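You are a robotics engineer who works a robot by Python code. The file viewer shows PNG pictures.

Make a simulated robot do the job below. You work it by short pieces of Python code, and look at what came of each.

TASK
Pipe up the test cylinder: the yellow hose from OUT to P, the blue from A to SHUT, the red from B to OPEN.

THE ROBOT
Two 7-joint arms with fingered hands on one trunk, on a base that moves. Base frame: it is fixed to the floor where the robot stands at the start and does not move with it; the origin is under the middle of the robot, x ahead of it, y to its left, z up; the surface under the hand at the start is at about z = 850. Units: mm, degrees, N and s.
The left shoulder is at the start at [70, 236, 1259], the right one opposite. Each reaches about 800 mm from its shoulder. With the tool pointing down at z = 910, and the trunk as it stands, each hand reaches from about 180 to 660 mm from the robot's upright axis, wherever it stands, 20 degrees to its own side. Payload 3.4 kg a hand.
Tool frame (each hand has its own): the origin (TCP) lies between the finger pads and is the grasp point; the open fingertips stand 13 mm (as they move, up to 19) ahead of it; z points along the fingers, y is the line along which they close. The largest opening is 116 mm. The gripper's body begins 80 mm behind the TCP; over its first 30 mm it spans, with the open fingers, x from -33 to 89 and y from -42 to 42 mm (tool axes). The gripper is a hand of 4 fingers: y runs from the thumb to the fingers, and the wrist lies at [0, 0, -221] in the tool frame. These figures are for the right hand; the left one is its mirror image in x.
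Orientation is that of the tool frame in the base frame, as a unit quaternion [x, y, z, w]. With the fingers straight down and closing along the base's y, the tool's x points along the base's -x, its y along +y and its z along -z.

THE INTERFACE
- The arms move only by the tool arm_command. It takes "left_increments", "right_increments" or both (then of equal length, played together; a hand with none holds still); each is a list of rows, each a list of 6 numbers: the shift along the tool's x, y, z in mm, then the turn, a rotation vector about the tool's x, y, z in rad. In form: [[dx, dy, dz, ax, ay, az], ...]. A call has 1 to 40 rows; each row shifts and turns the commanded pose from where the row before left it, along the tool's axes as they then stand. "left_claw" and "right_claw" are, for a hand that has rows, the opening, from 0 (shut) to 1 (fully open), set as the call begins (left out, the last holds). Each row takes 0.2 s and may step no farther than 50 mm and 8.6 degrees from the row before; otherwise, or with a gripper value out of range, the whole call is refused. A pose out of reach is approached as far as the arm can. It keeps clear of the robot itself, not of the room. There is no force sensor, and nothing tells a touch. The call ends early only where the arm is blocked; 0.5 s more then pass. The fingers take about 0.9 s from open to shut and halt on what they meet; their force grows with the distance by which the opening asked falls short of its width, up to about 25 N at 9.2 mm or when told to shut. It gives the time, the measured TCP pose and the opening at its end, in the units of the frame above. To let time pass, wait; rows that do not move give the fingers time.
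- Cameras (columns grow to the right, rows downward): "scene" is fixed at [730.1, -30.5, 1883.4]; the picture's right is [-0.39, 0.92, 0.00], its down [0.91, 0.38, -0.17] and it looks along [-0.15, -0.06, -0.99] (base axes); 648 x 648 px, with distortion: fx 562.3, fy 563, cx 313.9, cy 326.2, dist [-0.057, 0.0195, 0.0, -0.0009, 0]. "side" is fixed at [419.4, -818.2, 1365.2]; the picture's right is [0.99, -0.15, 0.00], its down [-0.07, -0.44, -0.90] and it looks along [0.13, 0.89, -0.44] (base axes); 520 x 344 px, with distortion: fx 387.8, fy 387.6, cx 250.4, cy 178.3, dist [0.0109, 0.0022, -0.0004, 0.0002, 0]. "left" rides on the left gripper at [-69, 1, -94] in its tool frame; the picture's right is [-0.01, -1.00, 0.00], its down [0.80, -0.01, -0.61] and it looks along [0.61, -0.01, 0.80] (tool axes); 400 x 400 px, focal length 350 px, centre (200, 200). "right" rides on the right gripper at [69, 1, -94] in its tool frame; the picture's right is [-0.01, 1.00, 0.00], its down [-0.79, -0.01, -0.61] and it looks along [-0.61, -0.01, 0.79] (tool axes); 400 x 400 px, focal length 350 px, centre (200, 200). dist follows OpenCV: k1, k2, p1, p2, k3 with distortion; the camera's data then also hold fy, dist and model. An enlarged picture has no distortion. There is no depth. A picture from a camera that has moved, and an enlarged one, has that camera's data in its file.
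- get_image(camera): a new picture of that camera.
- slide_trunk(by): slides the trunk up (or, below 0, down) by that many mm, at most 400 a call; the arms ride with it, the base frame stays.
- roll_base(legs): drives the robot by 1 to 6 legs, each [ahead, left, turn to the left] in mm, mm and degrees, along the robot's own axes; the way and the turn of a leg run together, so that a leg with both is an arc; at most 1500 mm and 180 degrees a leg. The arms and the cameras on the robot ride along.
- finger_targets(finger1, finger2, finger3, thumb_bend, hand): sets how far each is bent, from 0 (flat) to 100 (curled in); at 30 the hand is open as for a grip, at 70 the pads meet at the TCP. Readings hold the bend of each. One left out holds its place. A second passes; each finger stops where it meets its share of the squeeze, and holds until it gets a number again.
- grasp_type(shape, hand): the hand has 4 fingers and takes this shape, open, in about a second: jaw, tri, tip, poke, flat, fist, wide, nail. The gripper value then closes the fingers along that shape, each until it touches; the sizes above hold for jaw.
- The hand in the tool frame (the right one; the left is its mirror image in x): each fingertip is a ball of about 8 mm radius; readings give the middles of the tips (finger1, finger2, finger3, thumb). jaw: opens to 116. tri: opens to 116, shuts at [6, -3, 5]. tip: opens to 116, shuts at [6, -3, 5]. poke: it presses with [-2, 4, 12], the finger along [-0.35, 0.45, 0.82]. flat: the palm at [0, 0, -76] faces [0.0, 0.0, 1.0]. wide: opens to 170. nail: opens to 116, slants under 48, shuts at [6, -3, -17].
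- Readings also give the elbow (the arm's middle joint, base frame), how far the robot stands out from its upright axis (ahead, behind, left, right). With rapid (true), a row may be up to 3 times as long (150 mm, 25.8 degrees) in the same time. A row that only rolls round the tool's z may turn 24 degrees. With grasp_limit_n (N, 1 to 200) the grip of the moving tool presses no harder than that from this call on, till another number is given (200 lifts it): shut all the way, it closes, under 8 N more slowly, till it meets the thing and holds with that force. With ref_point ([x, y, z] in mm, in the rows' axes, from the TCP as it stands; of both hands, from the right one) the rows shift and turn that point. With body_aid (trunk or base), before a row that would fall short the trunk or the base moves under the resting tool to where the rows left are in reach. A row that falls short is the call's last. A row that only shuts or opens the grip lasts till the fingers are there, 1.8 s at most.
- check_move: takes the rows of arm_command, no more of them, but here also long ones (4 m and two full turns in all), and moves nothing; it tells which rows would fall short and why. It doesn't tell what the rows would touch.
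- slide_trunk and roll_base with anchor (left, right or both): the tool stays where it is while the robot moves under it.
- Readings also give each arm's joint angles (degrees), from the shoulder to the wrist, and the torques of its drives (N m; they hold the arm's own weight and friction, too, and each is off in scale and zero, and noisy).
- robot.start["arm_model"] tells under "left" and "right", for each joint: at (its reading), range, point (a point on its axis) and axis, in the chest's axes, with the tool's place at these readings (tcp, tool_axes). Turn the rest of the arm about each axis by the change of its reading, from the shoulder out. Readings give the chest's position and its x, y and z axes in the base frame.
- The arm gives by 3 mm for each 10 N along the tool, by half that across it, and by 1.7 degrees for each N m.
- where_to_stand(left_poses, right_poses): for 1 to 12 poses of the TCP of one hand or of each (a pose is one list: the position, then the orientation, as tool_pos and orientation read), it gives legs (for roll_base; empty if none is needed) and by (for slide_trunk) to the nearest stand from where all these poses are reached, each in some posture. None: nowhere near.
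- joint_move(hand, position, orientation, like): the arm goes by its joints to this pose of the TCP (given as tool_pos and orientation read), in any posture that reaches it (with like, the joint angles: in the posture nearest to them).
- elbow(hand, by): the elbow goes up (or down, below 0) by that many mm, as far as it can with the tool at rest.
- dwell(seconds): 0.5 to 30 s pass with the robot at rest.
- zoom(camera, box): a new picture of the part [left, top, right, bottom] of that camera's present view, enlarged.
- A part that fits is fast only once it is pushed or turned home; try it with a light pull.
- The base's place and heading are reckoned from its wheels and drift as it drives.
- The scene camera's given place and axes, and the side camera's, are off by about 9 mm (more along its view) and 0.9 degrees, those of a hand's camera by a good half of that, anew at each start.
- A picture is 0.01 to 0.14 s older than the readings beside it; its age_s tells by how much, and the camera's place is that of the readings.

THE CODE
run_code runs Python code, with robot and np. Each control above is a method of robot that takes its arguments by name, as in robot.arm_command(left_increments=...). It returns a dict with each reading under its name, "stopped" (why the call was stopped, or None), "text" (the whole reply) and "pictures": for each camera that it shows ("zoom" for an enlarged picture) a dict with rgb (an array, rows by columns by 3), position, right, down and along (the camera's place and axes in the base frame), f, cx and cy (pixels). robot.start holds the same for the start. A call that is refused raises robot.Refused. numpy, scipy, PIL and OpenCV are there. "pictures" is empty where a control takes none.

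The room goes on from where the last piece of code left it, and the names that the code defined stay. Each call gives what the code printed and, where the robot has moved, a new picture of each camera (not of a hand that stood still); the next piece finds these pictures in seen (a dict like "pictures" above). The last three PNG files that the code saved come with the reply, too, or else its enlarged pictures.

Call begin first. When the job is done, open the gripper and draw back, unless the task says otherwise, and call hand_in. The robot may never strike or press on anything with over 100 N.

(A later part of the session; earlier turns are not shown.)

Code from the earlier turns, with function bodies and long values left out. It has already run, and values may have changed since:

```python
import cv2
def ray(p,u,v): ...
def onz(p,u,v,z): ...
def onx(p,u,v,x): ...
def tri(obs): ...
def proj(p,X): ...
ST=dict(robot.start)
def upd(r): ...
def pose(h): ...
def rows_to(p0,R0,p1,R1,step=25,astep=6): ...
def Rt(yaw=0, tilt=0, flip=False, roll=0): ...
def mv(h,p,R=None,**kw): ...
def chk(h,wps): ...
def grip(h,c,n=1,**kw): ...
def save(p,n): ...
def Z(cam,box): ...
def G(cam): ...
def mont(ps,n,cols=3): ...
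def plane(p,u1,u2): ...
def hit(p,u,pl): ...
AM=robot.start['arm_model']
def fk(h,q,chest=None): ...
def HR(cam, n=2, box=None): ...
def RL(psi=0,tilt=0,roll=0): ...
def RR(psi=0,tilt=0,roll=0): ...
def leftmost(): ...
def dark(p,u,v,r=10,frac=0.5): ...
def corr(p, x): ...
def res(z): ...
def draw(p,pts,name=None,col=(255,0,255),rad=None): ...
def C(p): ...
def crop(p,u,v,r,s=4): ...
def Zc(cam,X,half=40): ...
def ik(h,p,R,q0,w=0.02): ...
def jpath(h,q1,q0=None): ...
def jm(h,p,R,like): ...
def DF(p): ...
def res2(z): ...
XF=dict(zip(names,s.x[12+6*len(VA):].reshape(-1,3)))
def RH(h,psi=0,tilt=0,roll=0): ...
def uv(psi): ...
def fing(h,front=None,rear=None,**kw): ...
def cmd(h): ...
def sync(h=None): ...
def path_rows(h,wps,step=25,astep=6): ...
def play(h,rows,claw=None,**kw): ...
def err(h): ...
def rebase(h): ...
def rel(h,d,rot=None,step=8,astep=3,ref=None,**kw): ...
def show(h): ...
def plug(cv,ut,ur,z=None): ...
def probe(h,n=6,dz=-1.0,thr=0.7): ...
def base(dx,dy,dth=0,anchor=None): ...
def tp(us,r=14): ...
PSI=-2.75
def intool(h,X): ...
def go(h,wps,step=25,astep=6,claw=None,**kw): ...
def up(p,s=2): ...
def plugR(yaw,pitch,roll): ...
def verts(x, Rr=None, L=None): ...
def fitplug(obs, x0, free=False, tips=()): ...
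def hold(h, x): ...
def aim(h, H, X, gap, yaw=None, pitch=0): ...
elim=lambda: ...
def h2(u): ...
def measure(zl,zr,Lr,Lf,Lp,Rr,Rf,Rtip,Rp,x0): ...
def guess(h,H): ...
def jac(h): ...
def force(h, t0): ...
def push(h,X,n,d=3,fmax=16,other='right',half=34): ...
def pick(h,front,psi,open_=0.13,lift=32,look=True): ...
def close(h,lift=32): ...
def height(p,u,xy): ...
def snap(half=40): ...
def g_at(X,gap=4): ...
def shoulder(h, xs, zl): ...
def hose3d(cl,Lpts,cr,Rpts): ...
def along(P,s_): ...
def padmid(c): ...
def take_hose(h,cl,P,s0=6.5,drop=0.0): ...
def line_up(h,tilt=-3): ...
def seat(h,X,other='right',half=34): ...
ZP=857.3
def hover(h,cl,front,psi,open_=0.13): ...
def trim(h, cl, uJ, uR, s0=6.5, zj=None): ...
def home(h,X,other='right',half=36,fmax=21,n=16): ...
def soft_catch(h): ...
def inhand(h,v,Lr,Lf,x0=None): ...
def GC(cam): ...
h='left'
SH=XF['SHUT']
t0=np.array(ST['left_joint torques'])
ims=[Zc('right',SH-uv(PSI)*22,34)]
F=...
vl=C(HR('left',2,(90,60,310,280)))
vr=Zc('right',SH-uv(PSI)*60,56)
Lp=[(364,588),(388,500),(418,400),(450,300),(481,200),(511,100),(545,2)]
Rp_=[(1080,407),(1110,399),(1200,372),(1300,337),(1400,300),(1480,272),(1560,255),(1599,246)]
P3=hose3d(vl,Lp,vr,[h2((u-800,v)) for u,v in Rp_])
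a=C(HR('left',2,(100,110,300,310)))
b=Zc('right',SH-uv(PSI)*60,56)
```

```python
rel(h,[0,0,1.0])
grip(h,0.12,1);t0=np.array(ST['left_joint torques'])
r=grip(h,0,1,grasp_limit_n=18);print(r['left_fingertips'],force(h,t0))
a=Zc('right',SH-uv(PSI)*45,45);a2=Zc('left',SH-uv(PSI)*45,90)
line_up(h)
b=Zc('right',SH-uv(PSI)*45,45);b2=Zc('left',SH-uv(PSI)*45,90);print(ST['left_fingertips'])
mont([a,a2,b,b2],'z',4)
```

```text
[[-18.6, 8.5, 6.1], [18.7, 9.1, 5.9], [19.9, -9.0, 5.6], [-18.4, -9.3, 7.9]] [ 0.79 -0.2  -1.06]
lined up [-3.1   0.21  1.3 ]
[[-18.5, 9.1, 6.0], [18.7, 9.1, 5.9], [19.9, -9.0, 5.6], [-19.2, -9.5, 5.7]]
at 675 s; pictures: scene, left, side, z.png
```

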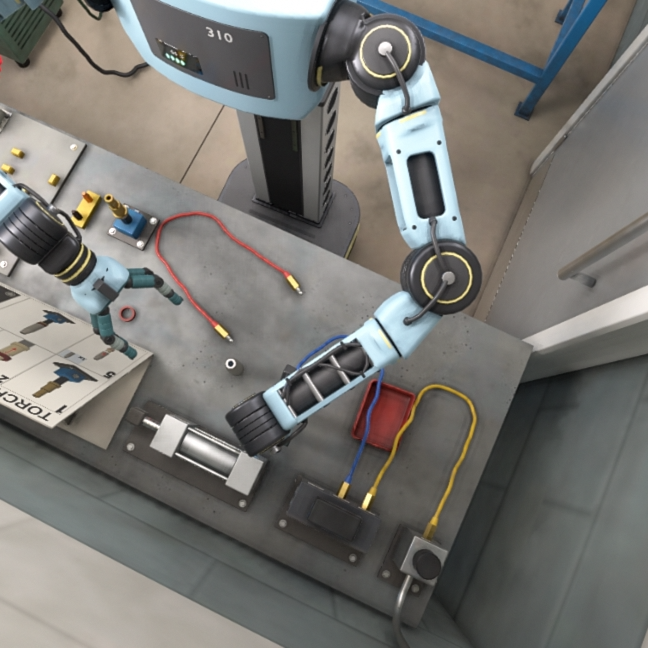

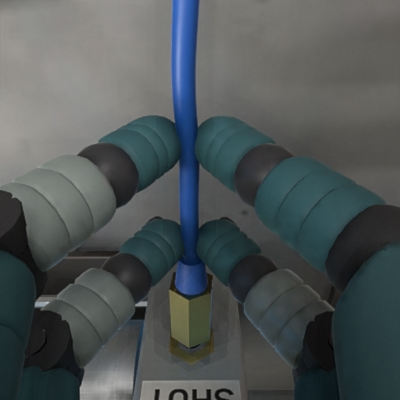

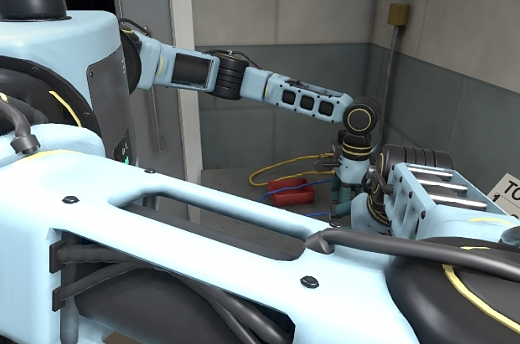

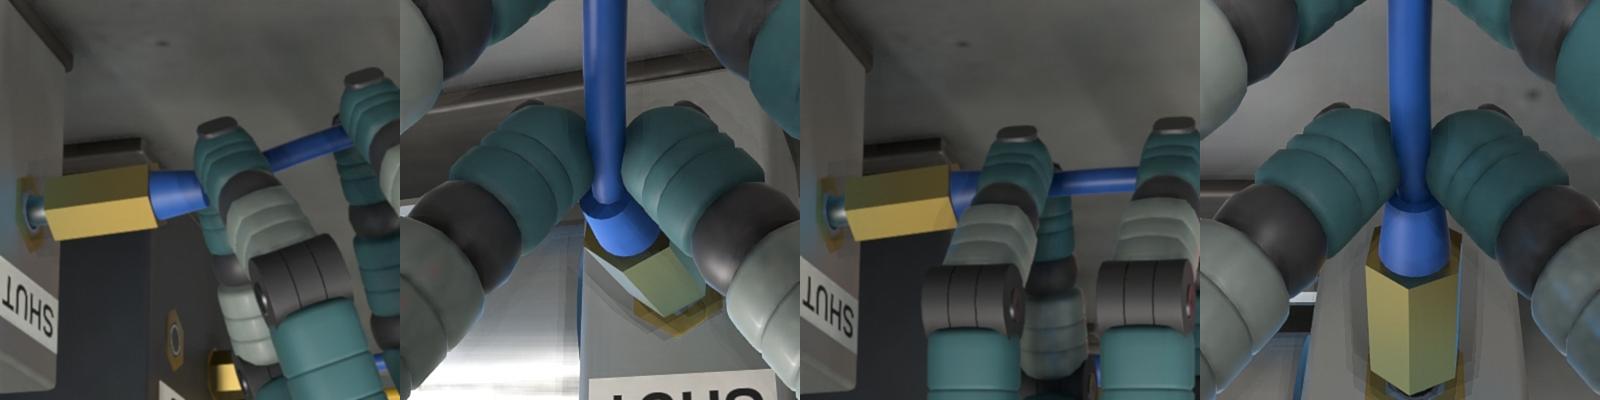

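```python
home(h,SH)
```

```text
[[3.3, 1.1, 1.2], [8.3, 0.5, 2.8], [12.8, 0.6, 2.2], [15.5, -0.2, 2.0], [19.5, 0.3, 1.8], [21.0, -0.2, 1.6]]
at 679 s; pictures: scene, right, left, side, z.png
```

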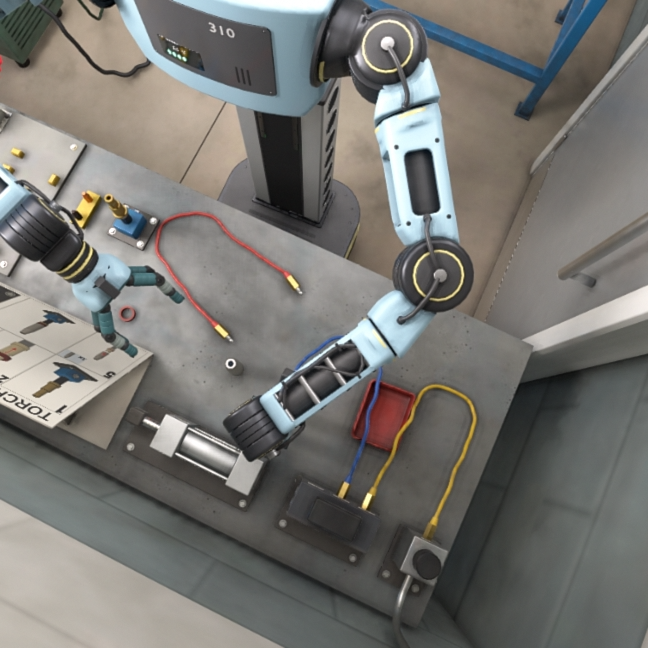

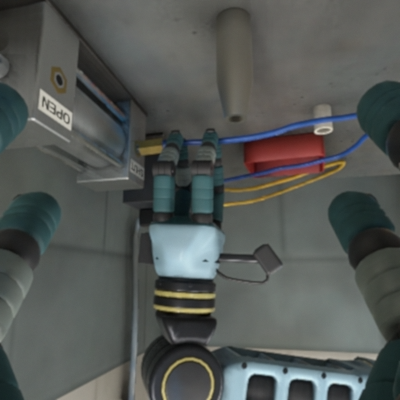

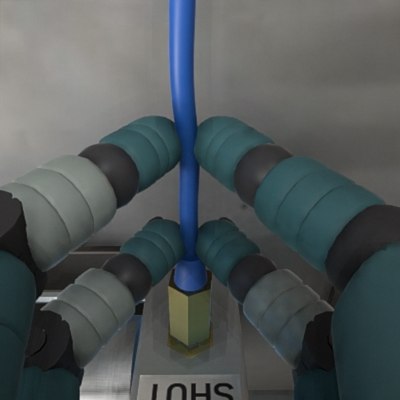

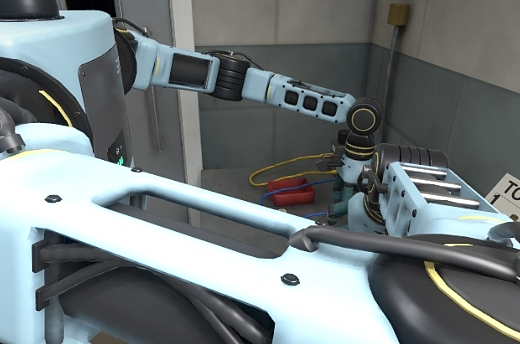

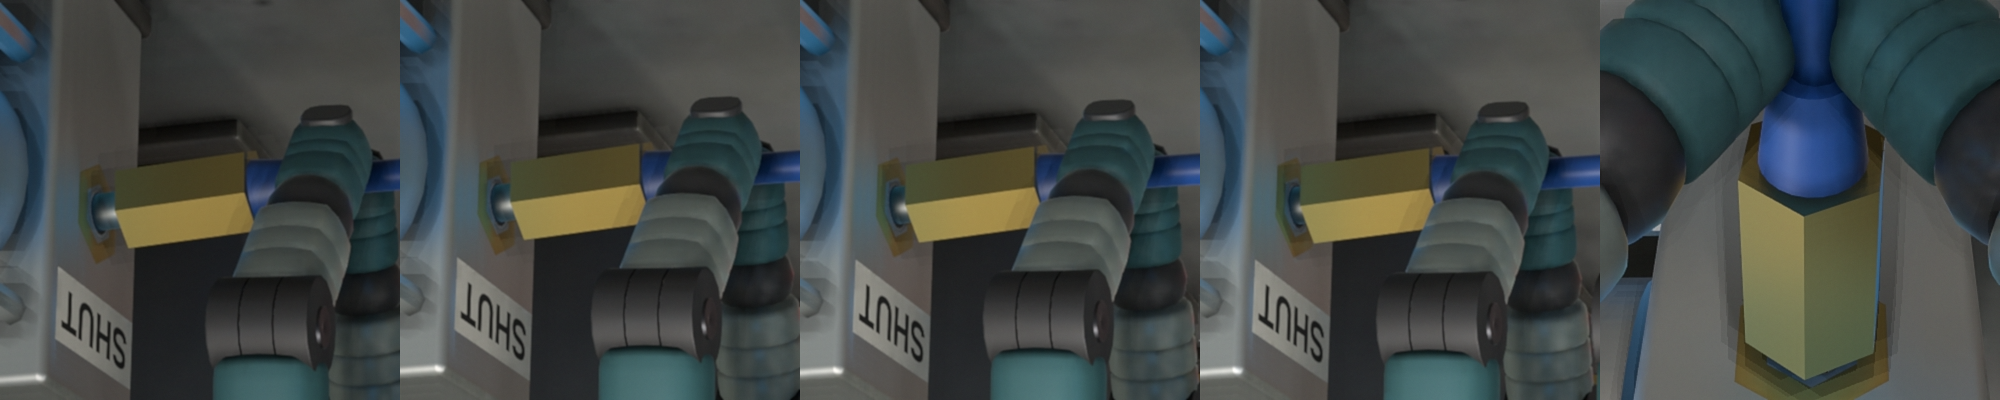

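```python
ims=[]
rel(h,[0,0,1.7]);print(force(h,t0));ims.append(Zc('right',SH-uv(PSI)*22,34))
upd(robot.dwell(seconds=0.5));print(force(h,t0));ims.append(Zc('right',SH-uv(PSI)*22,34))
ims.append(Zc(h,SH-uv(PSI)*25,60))
mont(ims,'z',4)
```

```text
[15.76  0.11  2.3 ]
[13.83  0.3   2.77]
at 680 s; pictures: scene, left, side, z.png
```

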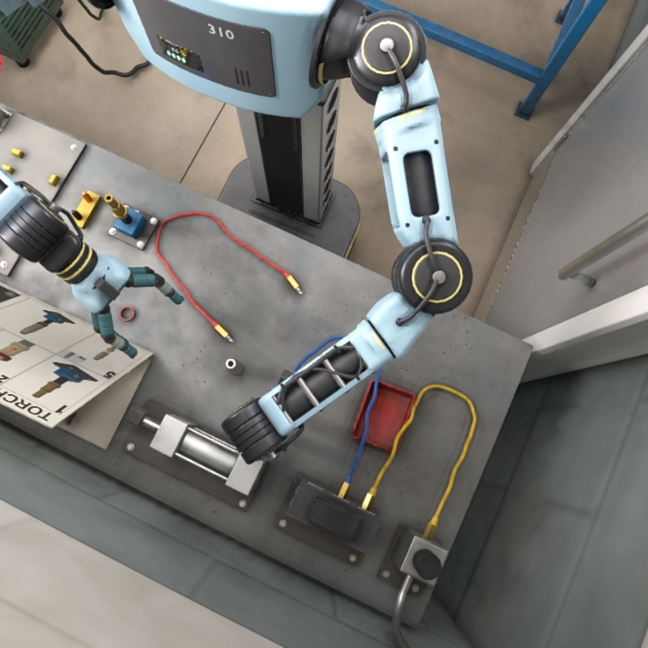

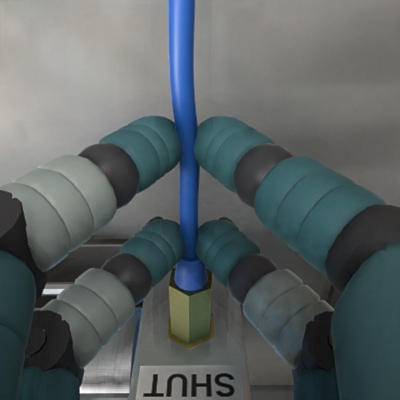

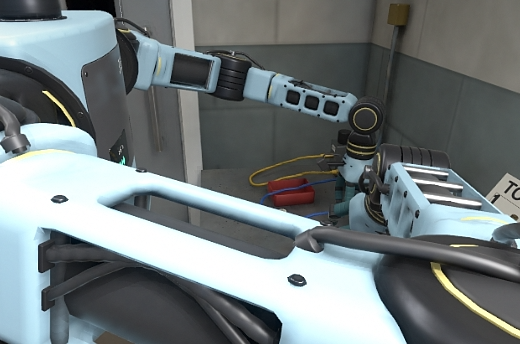

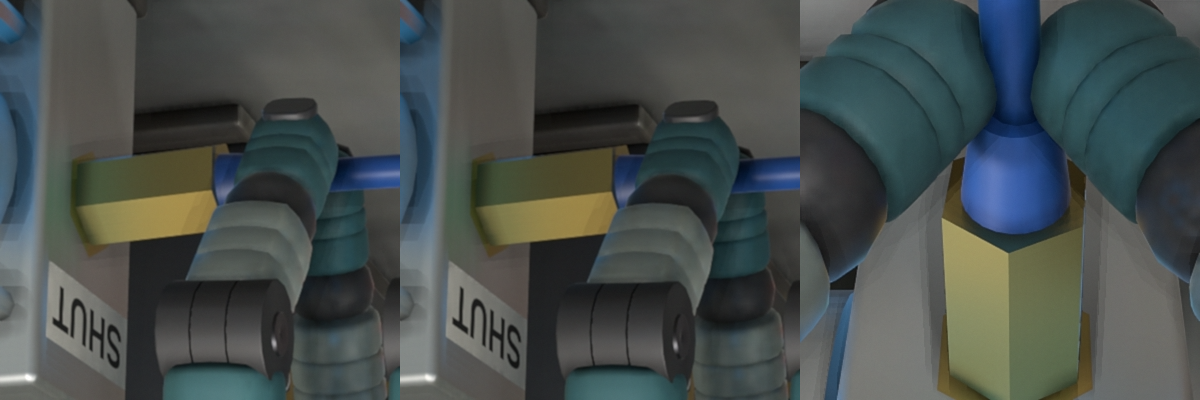

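```python
seat(h,SH,half=36)
```

```text
pull [-3.94  1.11  2.62]
rest [0.05 1.27 1.83]
at 687 s; pictures: scene, left, side, z.png
```

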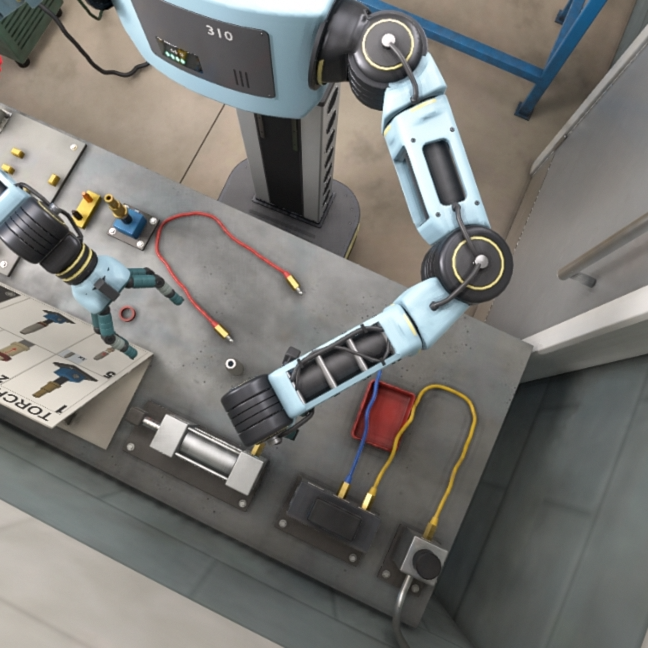

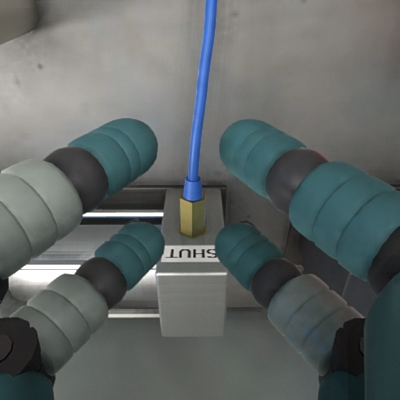

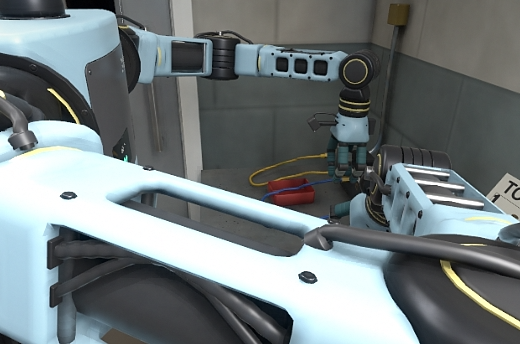

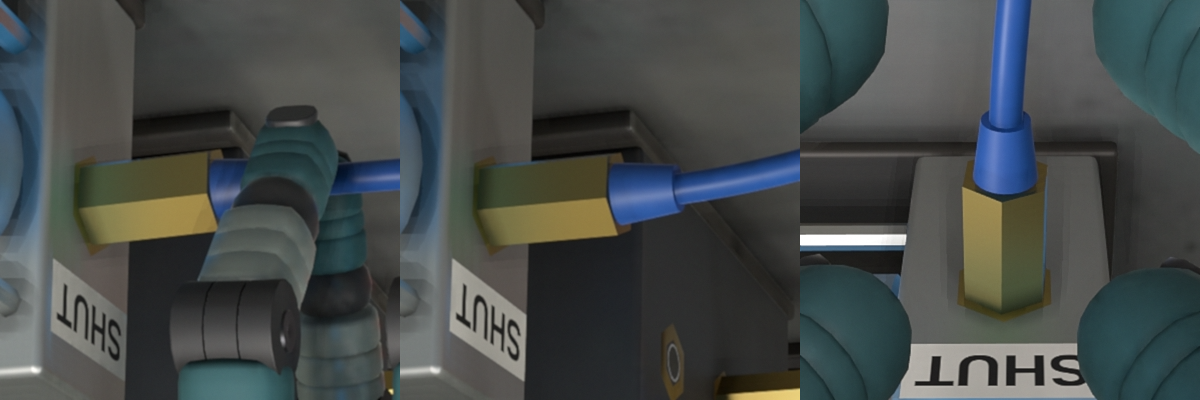

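```python
print(AM['left']['range'])
q0=np.array(ST['right_joint angles'],float)
for p_,R_ in [((720,-480,1180),RR(50,30)),((740,-470,1130),RR(50,40)),((760,-470,1150),RR(40,40)),((640,-420,1040),RR(50,40)),((670,-430,1050),RR(56,35))]:
    q,e=ik('right',np.array(p_,float),R_,q0);el=fk('right',q)[2][3];print(p_,q,round(e,2),el,np.linalg.norm(el-[419,-818,1365]))
q0=np.array(ST['left_joint angles'],float)
for p_,R_ in [((610,-320,865),RL(78,0)),((715,-243,909),RL(PSI,0,0)),((715,-243,909),RL(PSI,0,25)),((735,-243,909),RL(PSI,0,25))]:
    q,e=ik('left',np.array(p_,float),R_,q0);el=fk('left',q)[2][3];print(p_,q,round(e,2),el)
```

```text
[[-66.0, 170.0], [-23.0, 147.0], [-147.0, 147.0], [2.0, 144.0], [-164.0, 164.0], [-115.0, 115.0], [-172.0, 172.0]]
(720, -480, 1180) [106.21  52.62 -90.15 106.75 -79.48  69.33  95.41] 0.0 [ 455.28 -793.79 1316.68] 65.09590564665086
(740, -470, 1130) [ 97.6   56.74 -92.46 110.62 -87.78  52.21  94.82] 0.0 [ 446.49 -806.9  1285.82] 84.54826359208101
(760, -470, 1150) [100.72  53.27 -92.67 109.07 -94.28  55.15 109.36] 0.01 [ 457.44 -795.98 1297.43] 80.80034873447732
(640, -420, 1040) [  83.66   58.42  -94.92  132.32 -119.99   49.05  122.98] 0.02 [ 440.15 -812.01 1243.11] 123.85938028141044
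(670, -430, 1050) [  91.96   54.91  -98.26  121.84 -100.74   49.46  104.32] 0.01 [ 454.4  -801.42 1266.09] 106.35794212660602
(610, -320, 865) [ 50.62  22.4  -76.79  96.39  53.84 -90.47  57.61] 0.02 [ 482.62  -43.6  1100.81]
(715, -243, 909) [ 69.31  28.09 -84.45  81.24  72.56 -83.08 -39.34] 0.0 [ 514.11  -18.35 1175.5 ]
(715, -243, 909) [ 73.42  11.14 -94.38  68.42  63.75 -98.29 -32.79] 0.01 [ 536.59  -97.16 1182.79]
(735, -243, 909) [ 74.02   7.96 -94.55  60.81  63.99 -96.57 -36.98] 0.01 [ 538.27 -112.39 1185.18]
at 687 s; pictures: none, as the robot has not moved
```

```python
SC=np.array([419,-818,1365.])
def rel_(): e=np.array(ST['right_elbow']);print('right elbow',e,round(np.linalg.norm(e-SC)),ST['right_joint angles'])
go('right',[((675,-360,1070),RR(66,38))],step=15,claw=0.4);rel_()
upd(robot.elbow(hand='right',by=-100));rel_();sync('right') if sync.__code__.co_argcount else sync()
go('right',[((690,-420,1110),RR(58,35))],step=15);rel_()
```

```text
right elbow [ 488.6 -764.9 1275.3] 125 [92.9, 43.6, -97.3, 115.2, -95.2, 46.3, 97.5]
right elbow [ 482.4 -750.8 1174.5] 212 [62.8, 39.7, -64.6, 115.0, -107.8, 66.7, 92.4]
right elbow [ 469.2 -775.9 1196.1] 181 [67.8, 46.5, -59.3, 116.7, -101.7, 74.3, 96.2]
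at 692 s; pictures: scene, right, side
```

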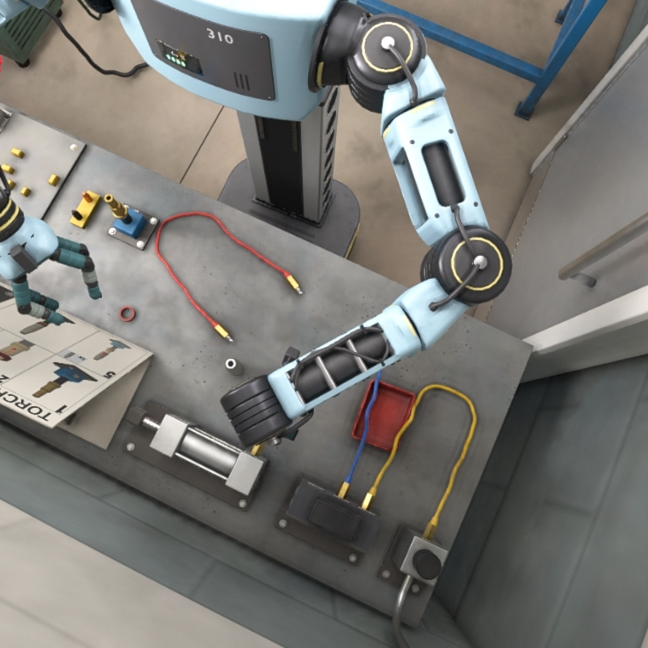

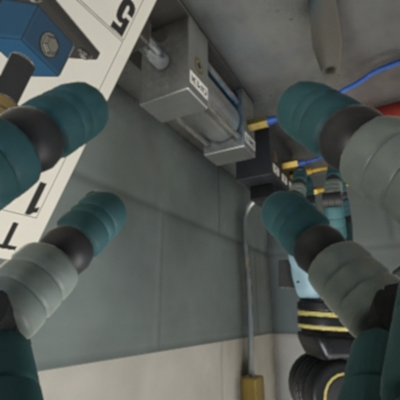

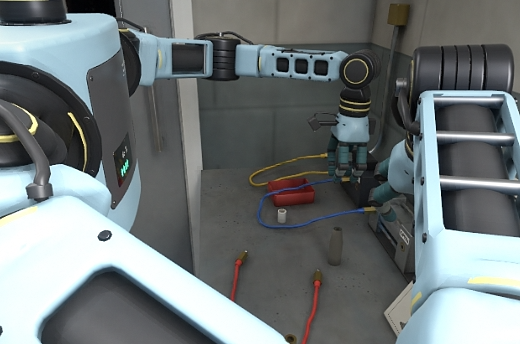

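```python
go('right',[((720,-485,1135),RR(52,35))],step=15,claw=0.25);rel_()
h='left'
go(h,[((690,-160,1005),RL(20,0)),((625,-270,1000),RL(60,0)),((608,-325,945),RL(78,0))],step=22,astep=6,claw=0.3);show(h);print(ST['left_elbow'])
cl=C(HR('left',2));save(cl,'z')
```

```text
right elbow [ 449.1 -797.6 1208.6] 161 [69.0, 52.8, -54.7, 112.4, -96.5, 76.4, 92.2]
left [ 604.5 -324.7  944.7] err [-3.5  0.3 -0.3] [-0.07  0.09 -0.5 ] J [67.8, 25.9, -83.3, 106.1, 69.9, -92.1, 66.3] t 699.3
[517.8, -29.3, 1165.2]
at 699 s; pictures: scene, right, left, side, z.png
```

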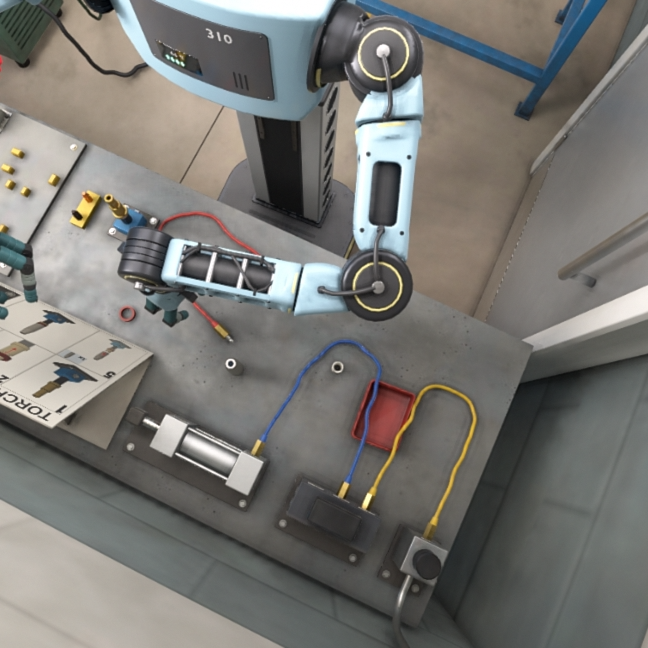

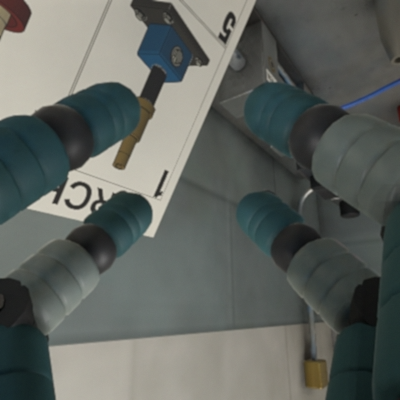

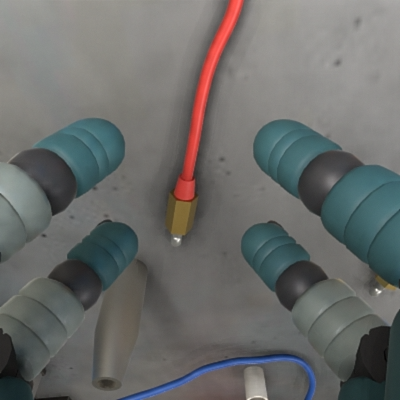

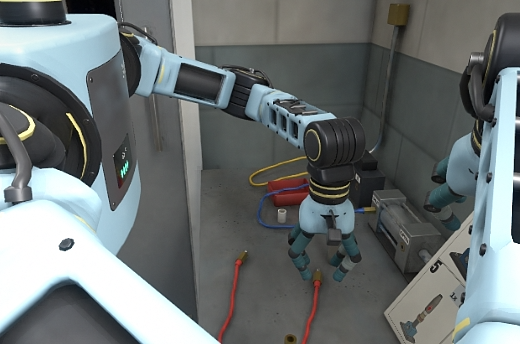

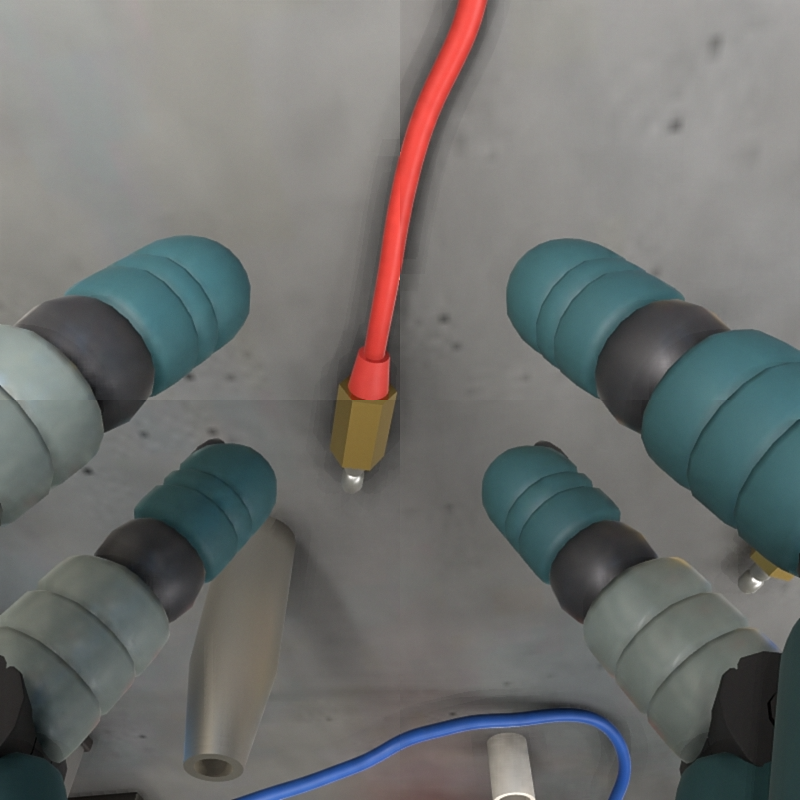

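```python
tip,ps=plug(cl,(352,489),(374,353))
Jp=onz(cl,374,353,ZP-0.5);Rp=onz(cl,404,200,ZP-2.5);d=Jp-Rp;ps=np.degrees(np.arctan2(d[1],d[0]));print(Jp,Rp,np.linalg.norm(d),ps)
v=hover(h,cl,Jp-uv(ps)*6.5,ps)
```

```text
tip [ 635.87 -228.38  857.3 ] len 54.4 psi 69.1
[ 616.57 -278.9   856.8 ] [ 599.26 -320.34  854.8 ] 44.95784221327329 67.32424911168214
off [-4.37  2.36 -0.75]
left [ 609.3 -304.1  871.1] err [-1.81  0.69  1.73] [-0.22  0.13 -0.48] J [63.1, 27.9, -89.5, 100.9, 64.4, -82.6, 51.4] t 703.1
at 703 s; pictures: scene, left, side, z.png
```

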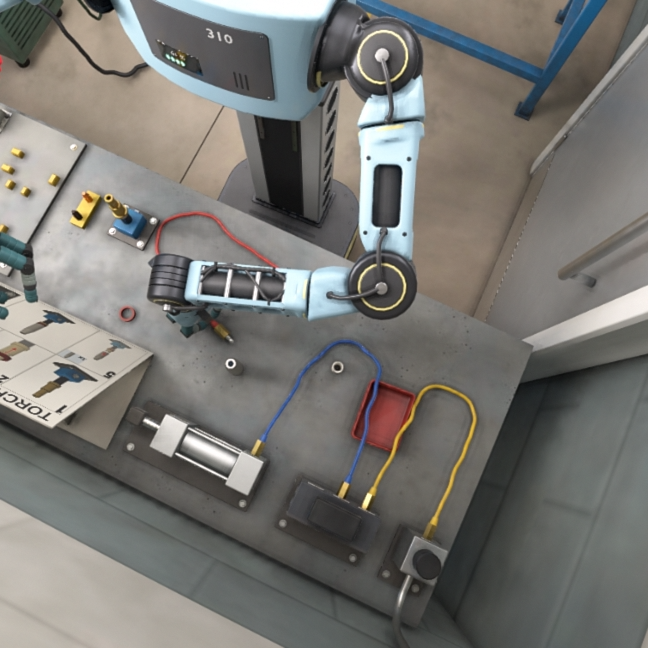

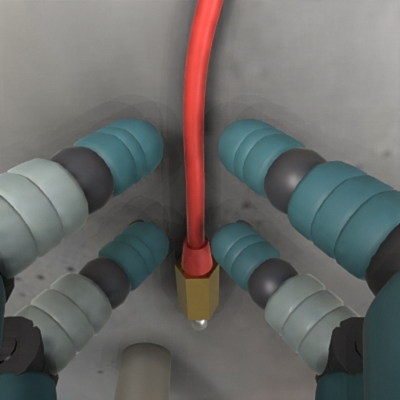

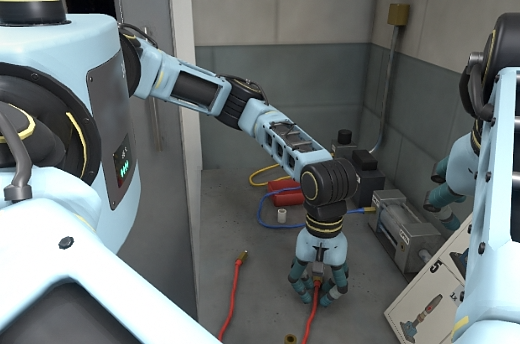

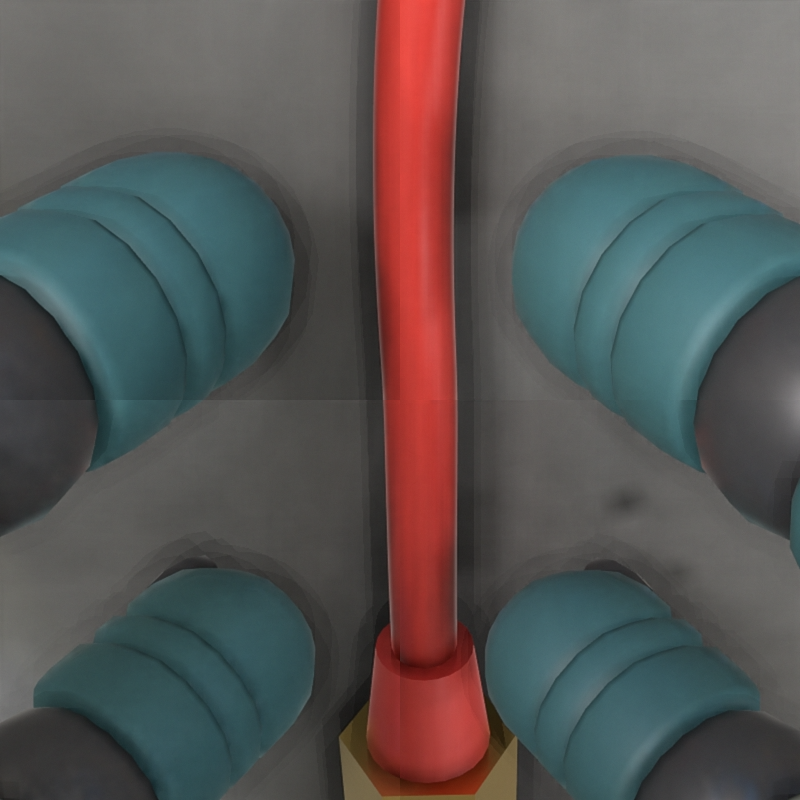

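```python
trim(h,v,(424,648),(414,215))
rel(h,[0,0,-2]);show(h)
close(h,30)
```

```text
shift [-1.56  1.16  0.  ] turn 0.6
left [ 607.5 -302.6  868.4] err [-2.24  1.12  1.03] [-0.19  0.29 -0.65] J [62.7, 28.1, -89.6, 100.9, 64.0, -82.3, 51.9] t 704.3
866.4 [ 608.7 -301.8  866.5] [-1.04  1.92  0.13] 10.85
865.4 [ 607.3 -303.1  865.2] [-2.44  0.62 -0.17] 10.84
864.4 [ 607.2 -303.2  865. ] [-2.54  0.52  0.63] 10.67
863.4 [ 607.4 -301.8  864.3] [-2.34  1.92  0.93] 10.74
862.4 [ 607.3 -302.1  864. ] [-2.44  1.62  1.63] 10.11
861.4 [ 607.1 -302.1  864. ] [-2.64  1.62  2.63] 9.19
[[-18.9, 10.8, 4.7], [19.0, 9.8, 5.5], [18.4, -10.6, 5.3], [-17.8, -7.4, 5.2]] 8.84 [-3.74  1.72  3.23]
[[-19.4, 9.9, 5.6], [19.8, 9.7, 5.6], [19.4, -9.4, 6.0], [-18.1, -6.8, 6.0]]
[[-18.7, 9.0, 6.1], [19.8, 9.7, 5.6], [19.4, -9.4, 6.0], [-18.1, -6.8, 6.0]]
at 710 s; pictures: scene, left, side, z.png
```

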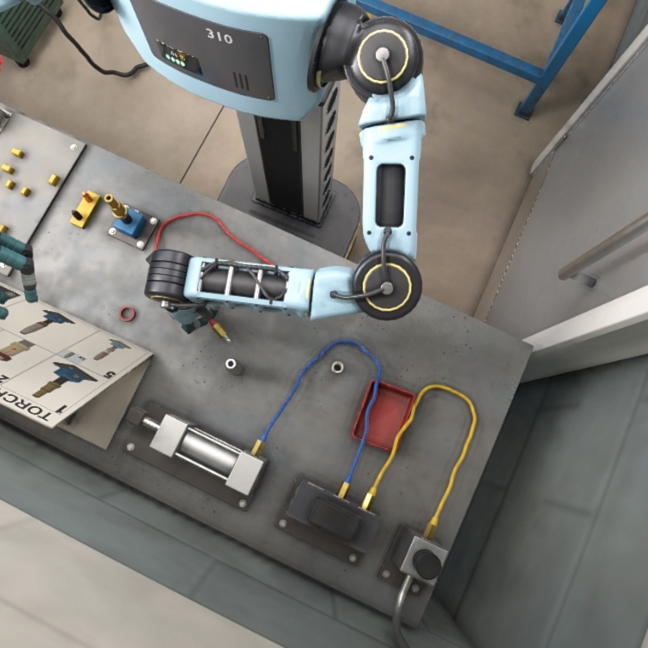

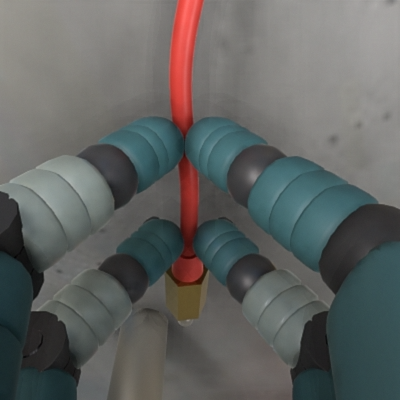

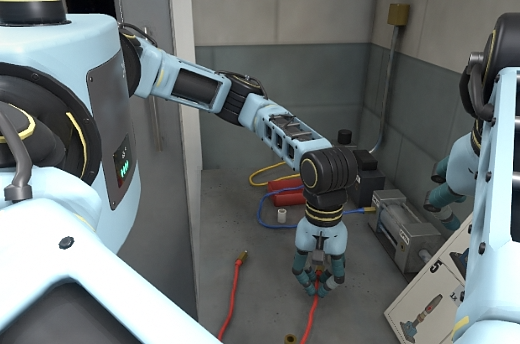

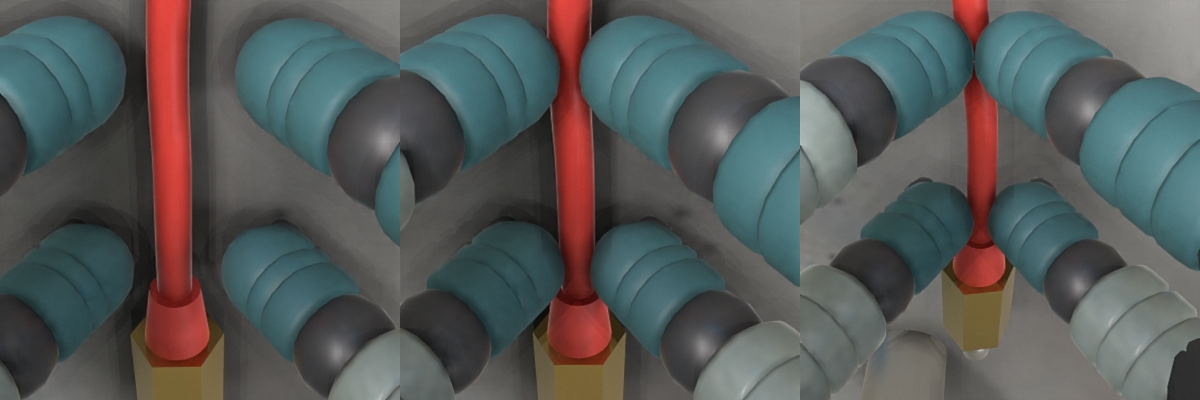

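```python
p,R=pose(h)
v=C(HR(h,2,(100,150,280,330)));s=Zc('side',p,30)
mont([v,cv2.resize(s['rgb'],(800,530))],'z')
```

```text
at 710 s; pictures: z.png
```

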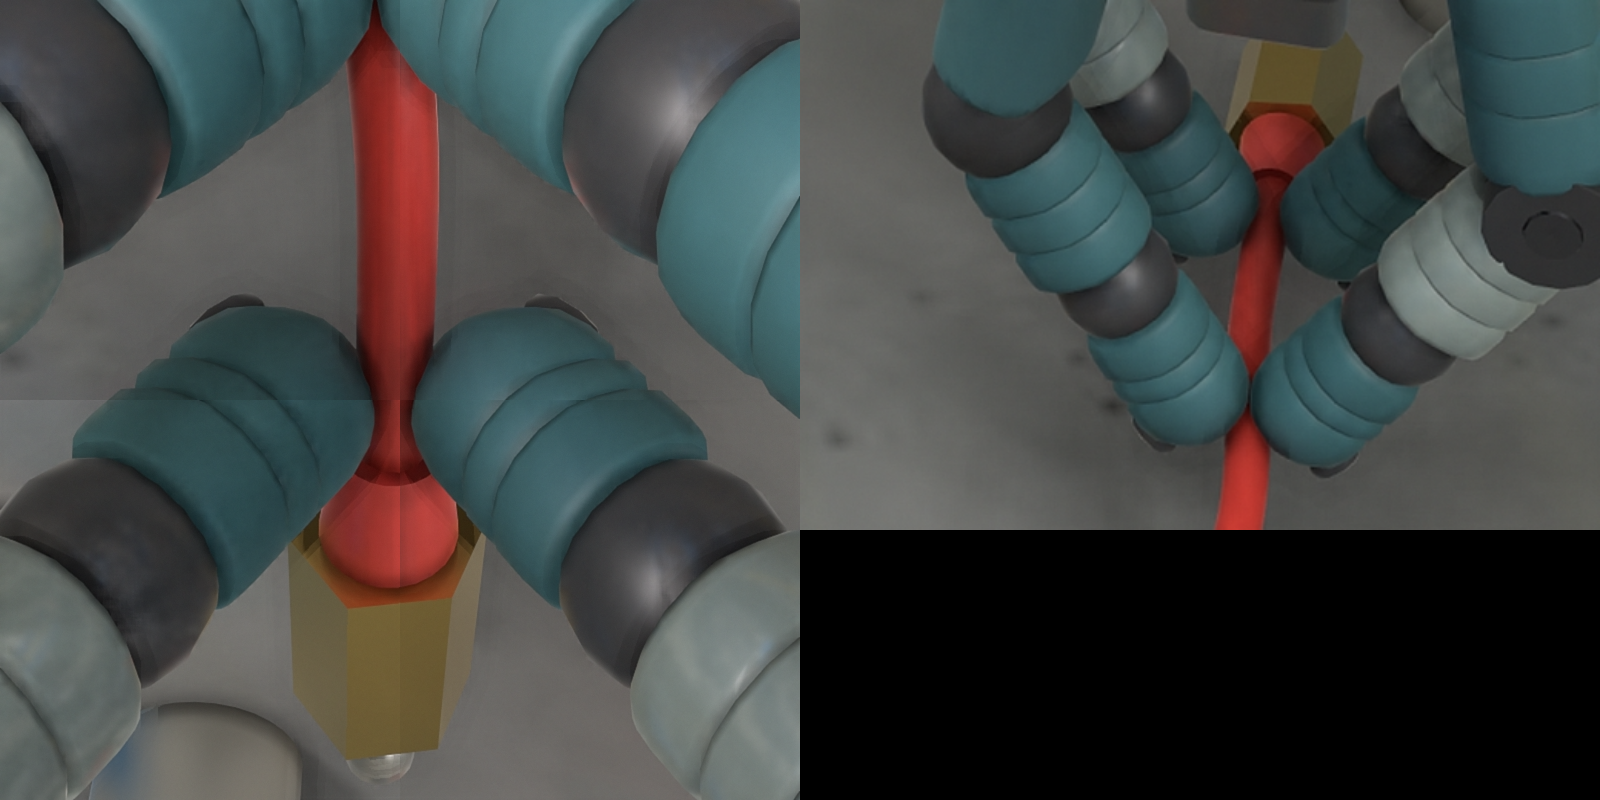

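```python
x=inhand(h,v,[(288,543),(348,608),(452,598),(483,530)],[(293,692),(346,759),(438,749),(470,677)],x0=list(p+R@np.array([60,0,15]))+[68,-12,0])
H=hold(h,x);print(H)
```

```text
rms px 2.54 [ 634.31 -240.95  874.59   65.24   -6.51   -7.72]
face from pads [47.29  2.12 11.3 ] axis [0.99 0.03 0.11] axis at pads (y, z down) [0.52 6.15]
(array([67.4 , -0.78, 16.78]), array([0.99, 0.05, 0.11]))
at 710 s; pictures: none, as the robot has not moved
```

```python
x=inhand(h,v,[(348,608),(452,598)],[(293,692),(346,759),(438,749),(470,677)],x0=list(p+R@np.array([60,0,15]))+[68,-12,0])
print([np.round(proj(v,X)) for X in verts(x)[1]],[np.round(proj(v,X)) for X in verts(x)[0]])
def widths(v,col,rows):
    im=v['rgb'].astype(float);m=(im[...,0]-0.5*(im[...,1]+im[...,2])) if col=='r' else (im[...,2]-0.5*(im[...,1]+im[...,0]))
    p,R=pose('left');pm=padmid(v)
    for r_ in rows:
        row=m[r_-2:r_+3].mean(0);k=row.argmax();thr=row[k]*0.25;a=k;b=k
        while a>0 and row[a]>thr:a-=1
        while b<len(row)-1 and row[b]>thr:b+=1
        a=a+(thr-row[a])/(row[a+1]-row[a]);b=b-(thr-row[b])/(row[b-1]-row[b])
        o,d=ray(v,(a+b)/2,r_);dep=5.8*v['f']/(b-a);X=o+d*dep/(d@np.array(v['along']))
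        print(r_,round(b-a,1),R.T@(X-pm))
widths(v,'r',[110,150,200,250,300])
v2=C(HR(h,2,(100,0,280,180)));widths(v2,'r',[100,200,300,400,450,490])
```

```text
rms px 0.93 [ 633.03 -243.73  876.67   64.99   -6.6    -7.66]
face from pads [44.22  2.01  9.24] axis [0.99 0.04 0.11] axis at pads (y, z down) [0.32 4.35]
[array([489., 519.]), array([452., 598.]), array([348., 608.]), array([290., 536.]), array([333., 462.]), array([429., 454.])] [array([470., 675.]), array([437., 750.]), array([346., 760.]), array([294., 692.]), array([332., 621.]), array([417., 613.])]
110 86.4 [-26.38   0.37   3.83]
150 85.3 [-23.46   0.23   3.31]
200 82.7 [-18.75   0.16   3.94]
250 80.7 [-14.29   0.21   3.89]
300 78.6 [-9.54  0.32  3.92]
100 112.5 [-67.38   0.65   4.96]
200 107.9 [-62.39   1.57   5.45]
300 104.0 [-57.14   2.13   5.4 ]
400 100.3 [-51.58   2.29   5.12]
450 98.5 [-48.66   2.23   4.92]
490 97.4 [-46.37   2.09   4.48]
at 710 s; pictures: 1400_zoom.png, 1401_zoom.png, 1402_zoom.png
```

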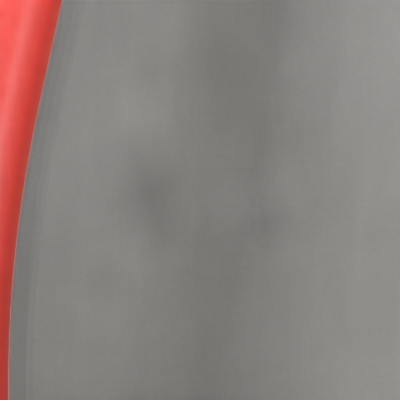

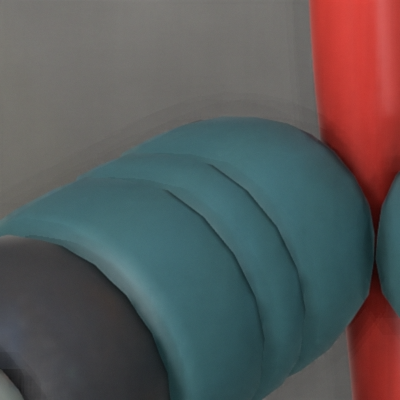

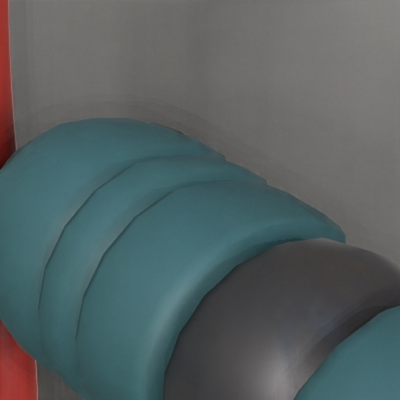

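```python
H=hold(h,x);OP=XF['OPEN']
rel(h,[0,0,22],step=10)
pc,Rc=cmd(h)
p1,R1=aim(h,H,np.array([695,-280,915.]),0,yaw=20);print(p1)
go(h,[(p1,R1)],step=10,astep=5);show(h);print(ST['left_fingertips'])
pc,Rc=cmd(h);rel(h,[0,0,0],rot=Rc@H[1]*25,ref=pc+Rc@H[0],astep=4);show(h)
p2,R2=aim(h,H,np.array([755,-275,910.]),0,yaw=3);print(p2,R2)
go(h,[(p2,R2)],step=8,astep=4);show(h);print(ST['left_fingertips'],ST['left_elbow'])
```

```text
[ 634.94 -306.4   922.23]
left [ 631.7 -306.1  922. ] err [-3.24  0.3  -0.23] [-0.12 -0.15 -0.57] J [73.6, 27.5, -93.0, 105.0, 66.3, -84.5, 12.0] t 713.6
[[-18.7, 9.0, 6.1], [19.8, 9.7, 5.6], [19.4, -9.4, 6.0], [-19.0, -6.4, 5.9]]
left [ 632.5 -307.   920.1] err [-3.34  1.89  0.35] [-0.33 -0.14 -0.39] J [75.8, 6.9, -97.7, 81.2, 73.0, -103.8, 7.6] t 716.3
[ 689.98 -285.33  914.75] [[ 0.99  0.1   0.09]
 [ 0.05 -0.9   0.43]
 [ 0.13 -0.42 -0.9 ]]
left [ 688.4 -284.3  915.6] err [-1.58  1.03  0.85] [-0.33 -0.22 -0.58] J [78.2, 9.2, -100.7, 78.1, 67.4, -97.3, -13.8] t 718.6
[[-18.7, 9.0, 6.1], [19.8, 9.7, 5.6], [19.4, -9.4, 6.0], [-19.0, -6.4, 5.9]] [538.9, -108.3, 1193.9]
at 719 s; pictures: scene, left, side
```

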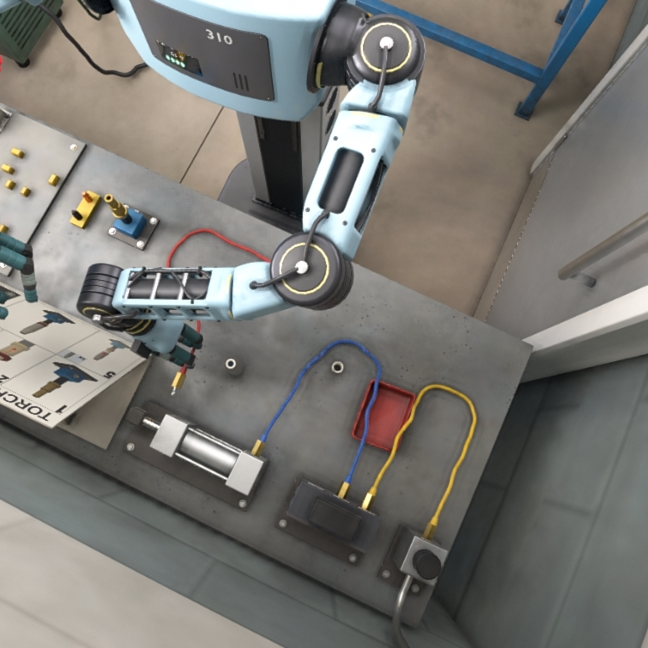

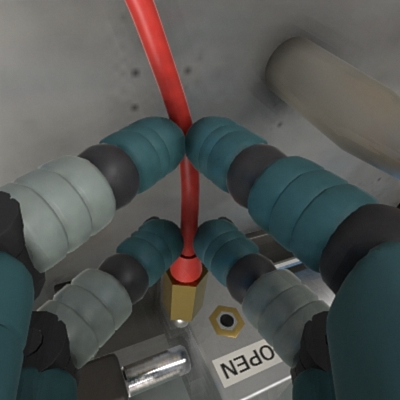

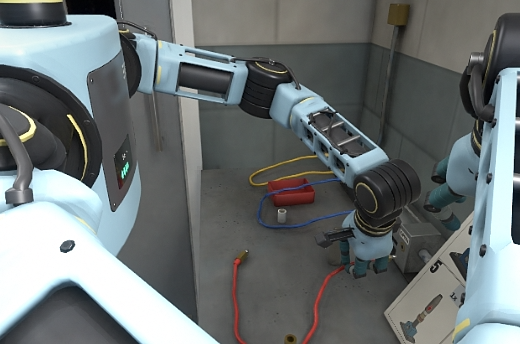

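```python
p3,R3=aim(h,H,OP+[0,-22,1],24,yaw=0)
go(h,[(p3,R3)],step=6,astep=3);show(h)
p4,R4=aim(h,H,OP+[0,-8,0.5],23)
go(h,[(p4,R4)],step=5,astep=3);show(h)
a=Zc('scene',XF['cone']+[20,-20,0],45);b=GC('left')
pL,RL_=pose(h);print('left wrist',pL+RL_@np.array([0,0,-221]),'cam',pL+RL_@np.array([-69,0,-94]))
mont([a,b],'z')
```

```text
left [ 705.4 -272.2  910. ] err [-2.53  1.86  0.03] [-0.06  0.25 -0.17] J [78.5, 9.5, -102.1, 75.1, 66.9, -94.5, -19.1] t 721.0
left [ 706.2 -256.4  908.6] err [-2.47  0.56 -0.87] [-0.46  0.29 -0.26] J [78.9, 13.5, -102.7, 79.4, 65.7, -93.0, -21.2] t 722.4
left wrist [ 676.98 -346.13 1108.44] cam [ 625.38 -290.94  985.23]
at 723 s; pictures: scene, left, side, z.png
```

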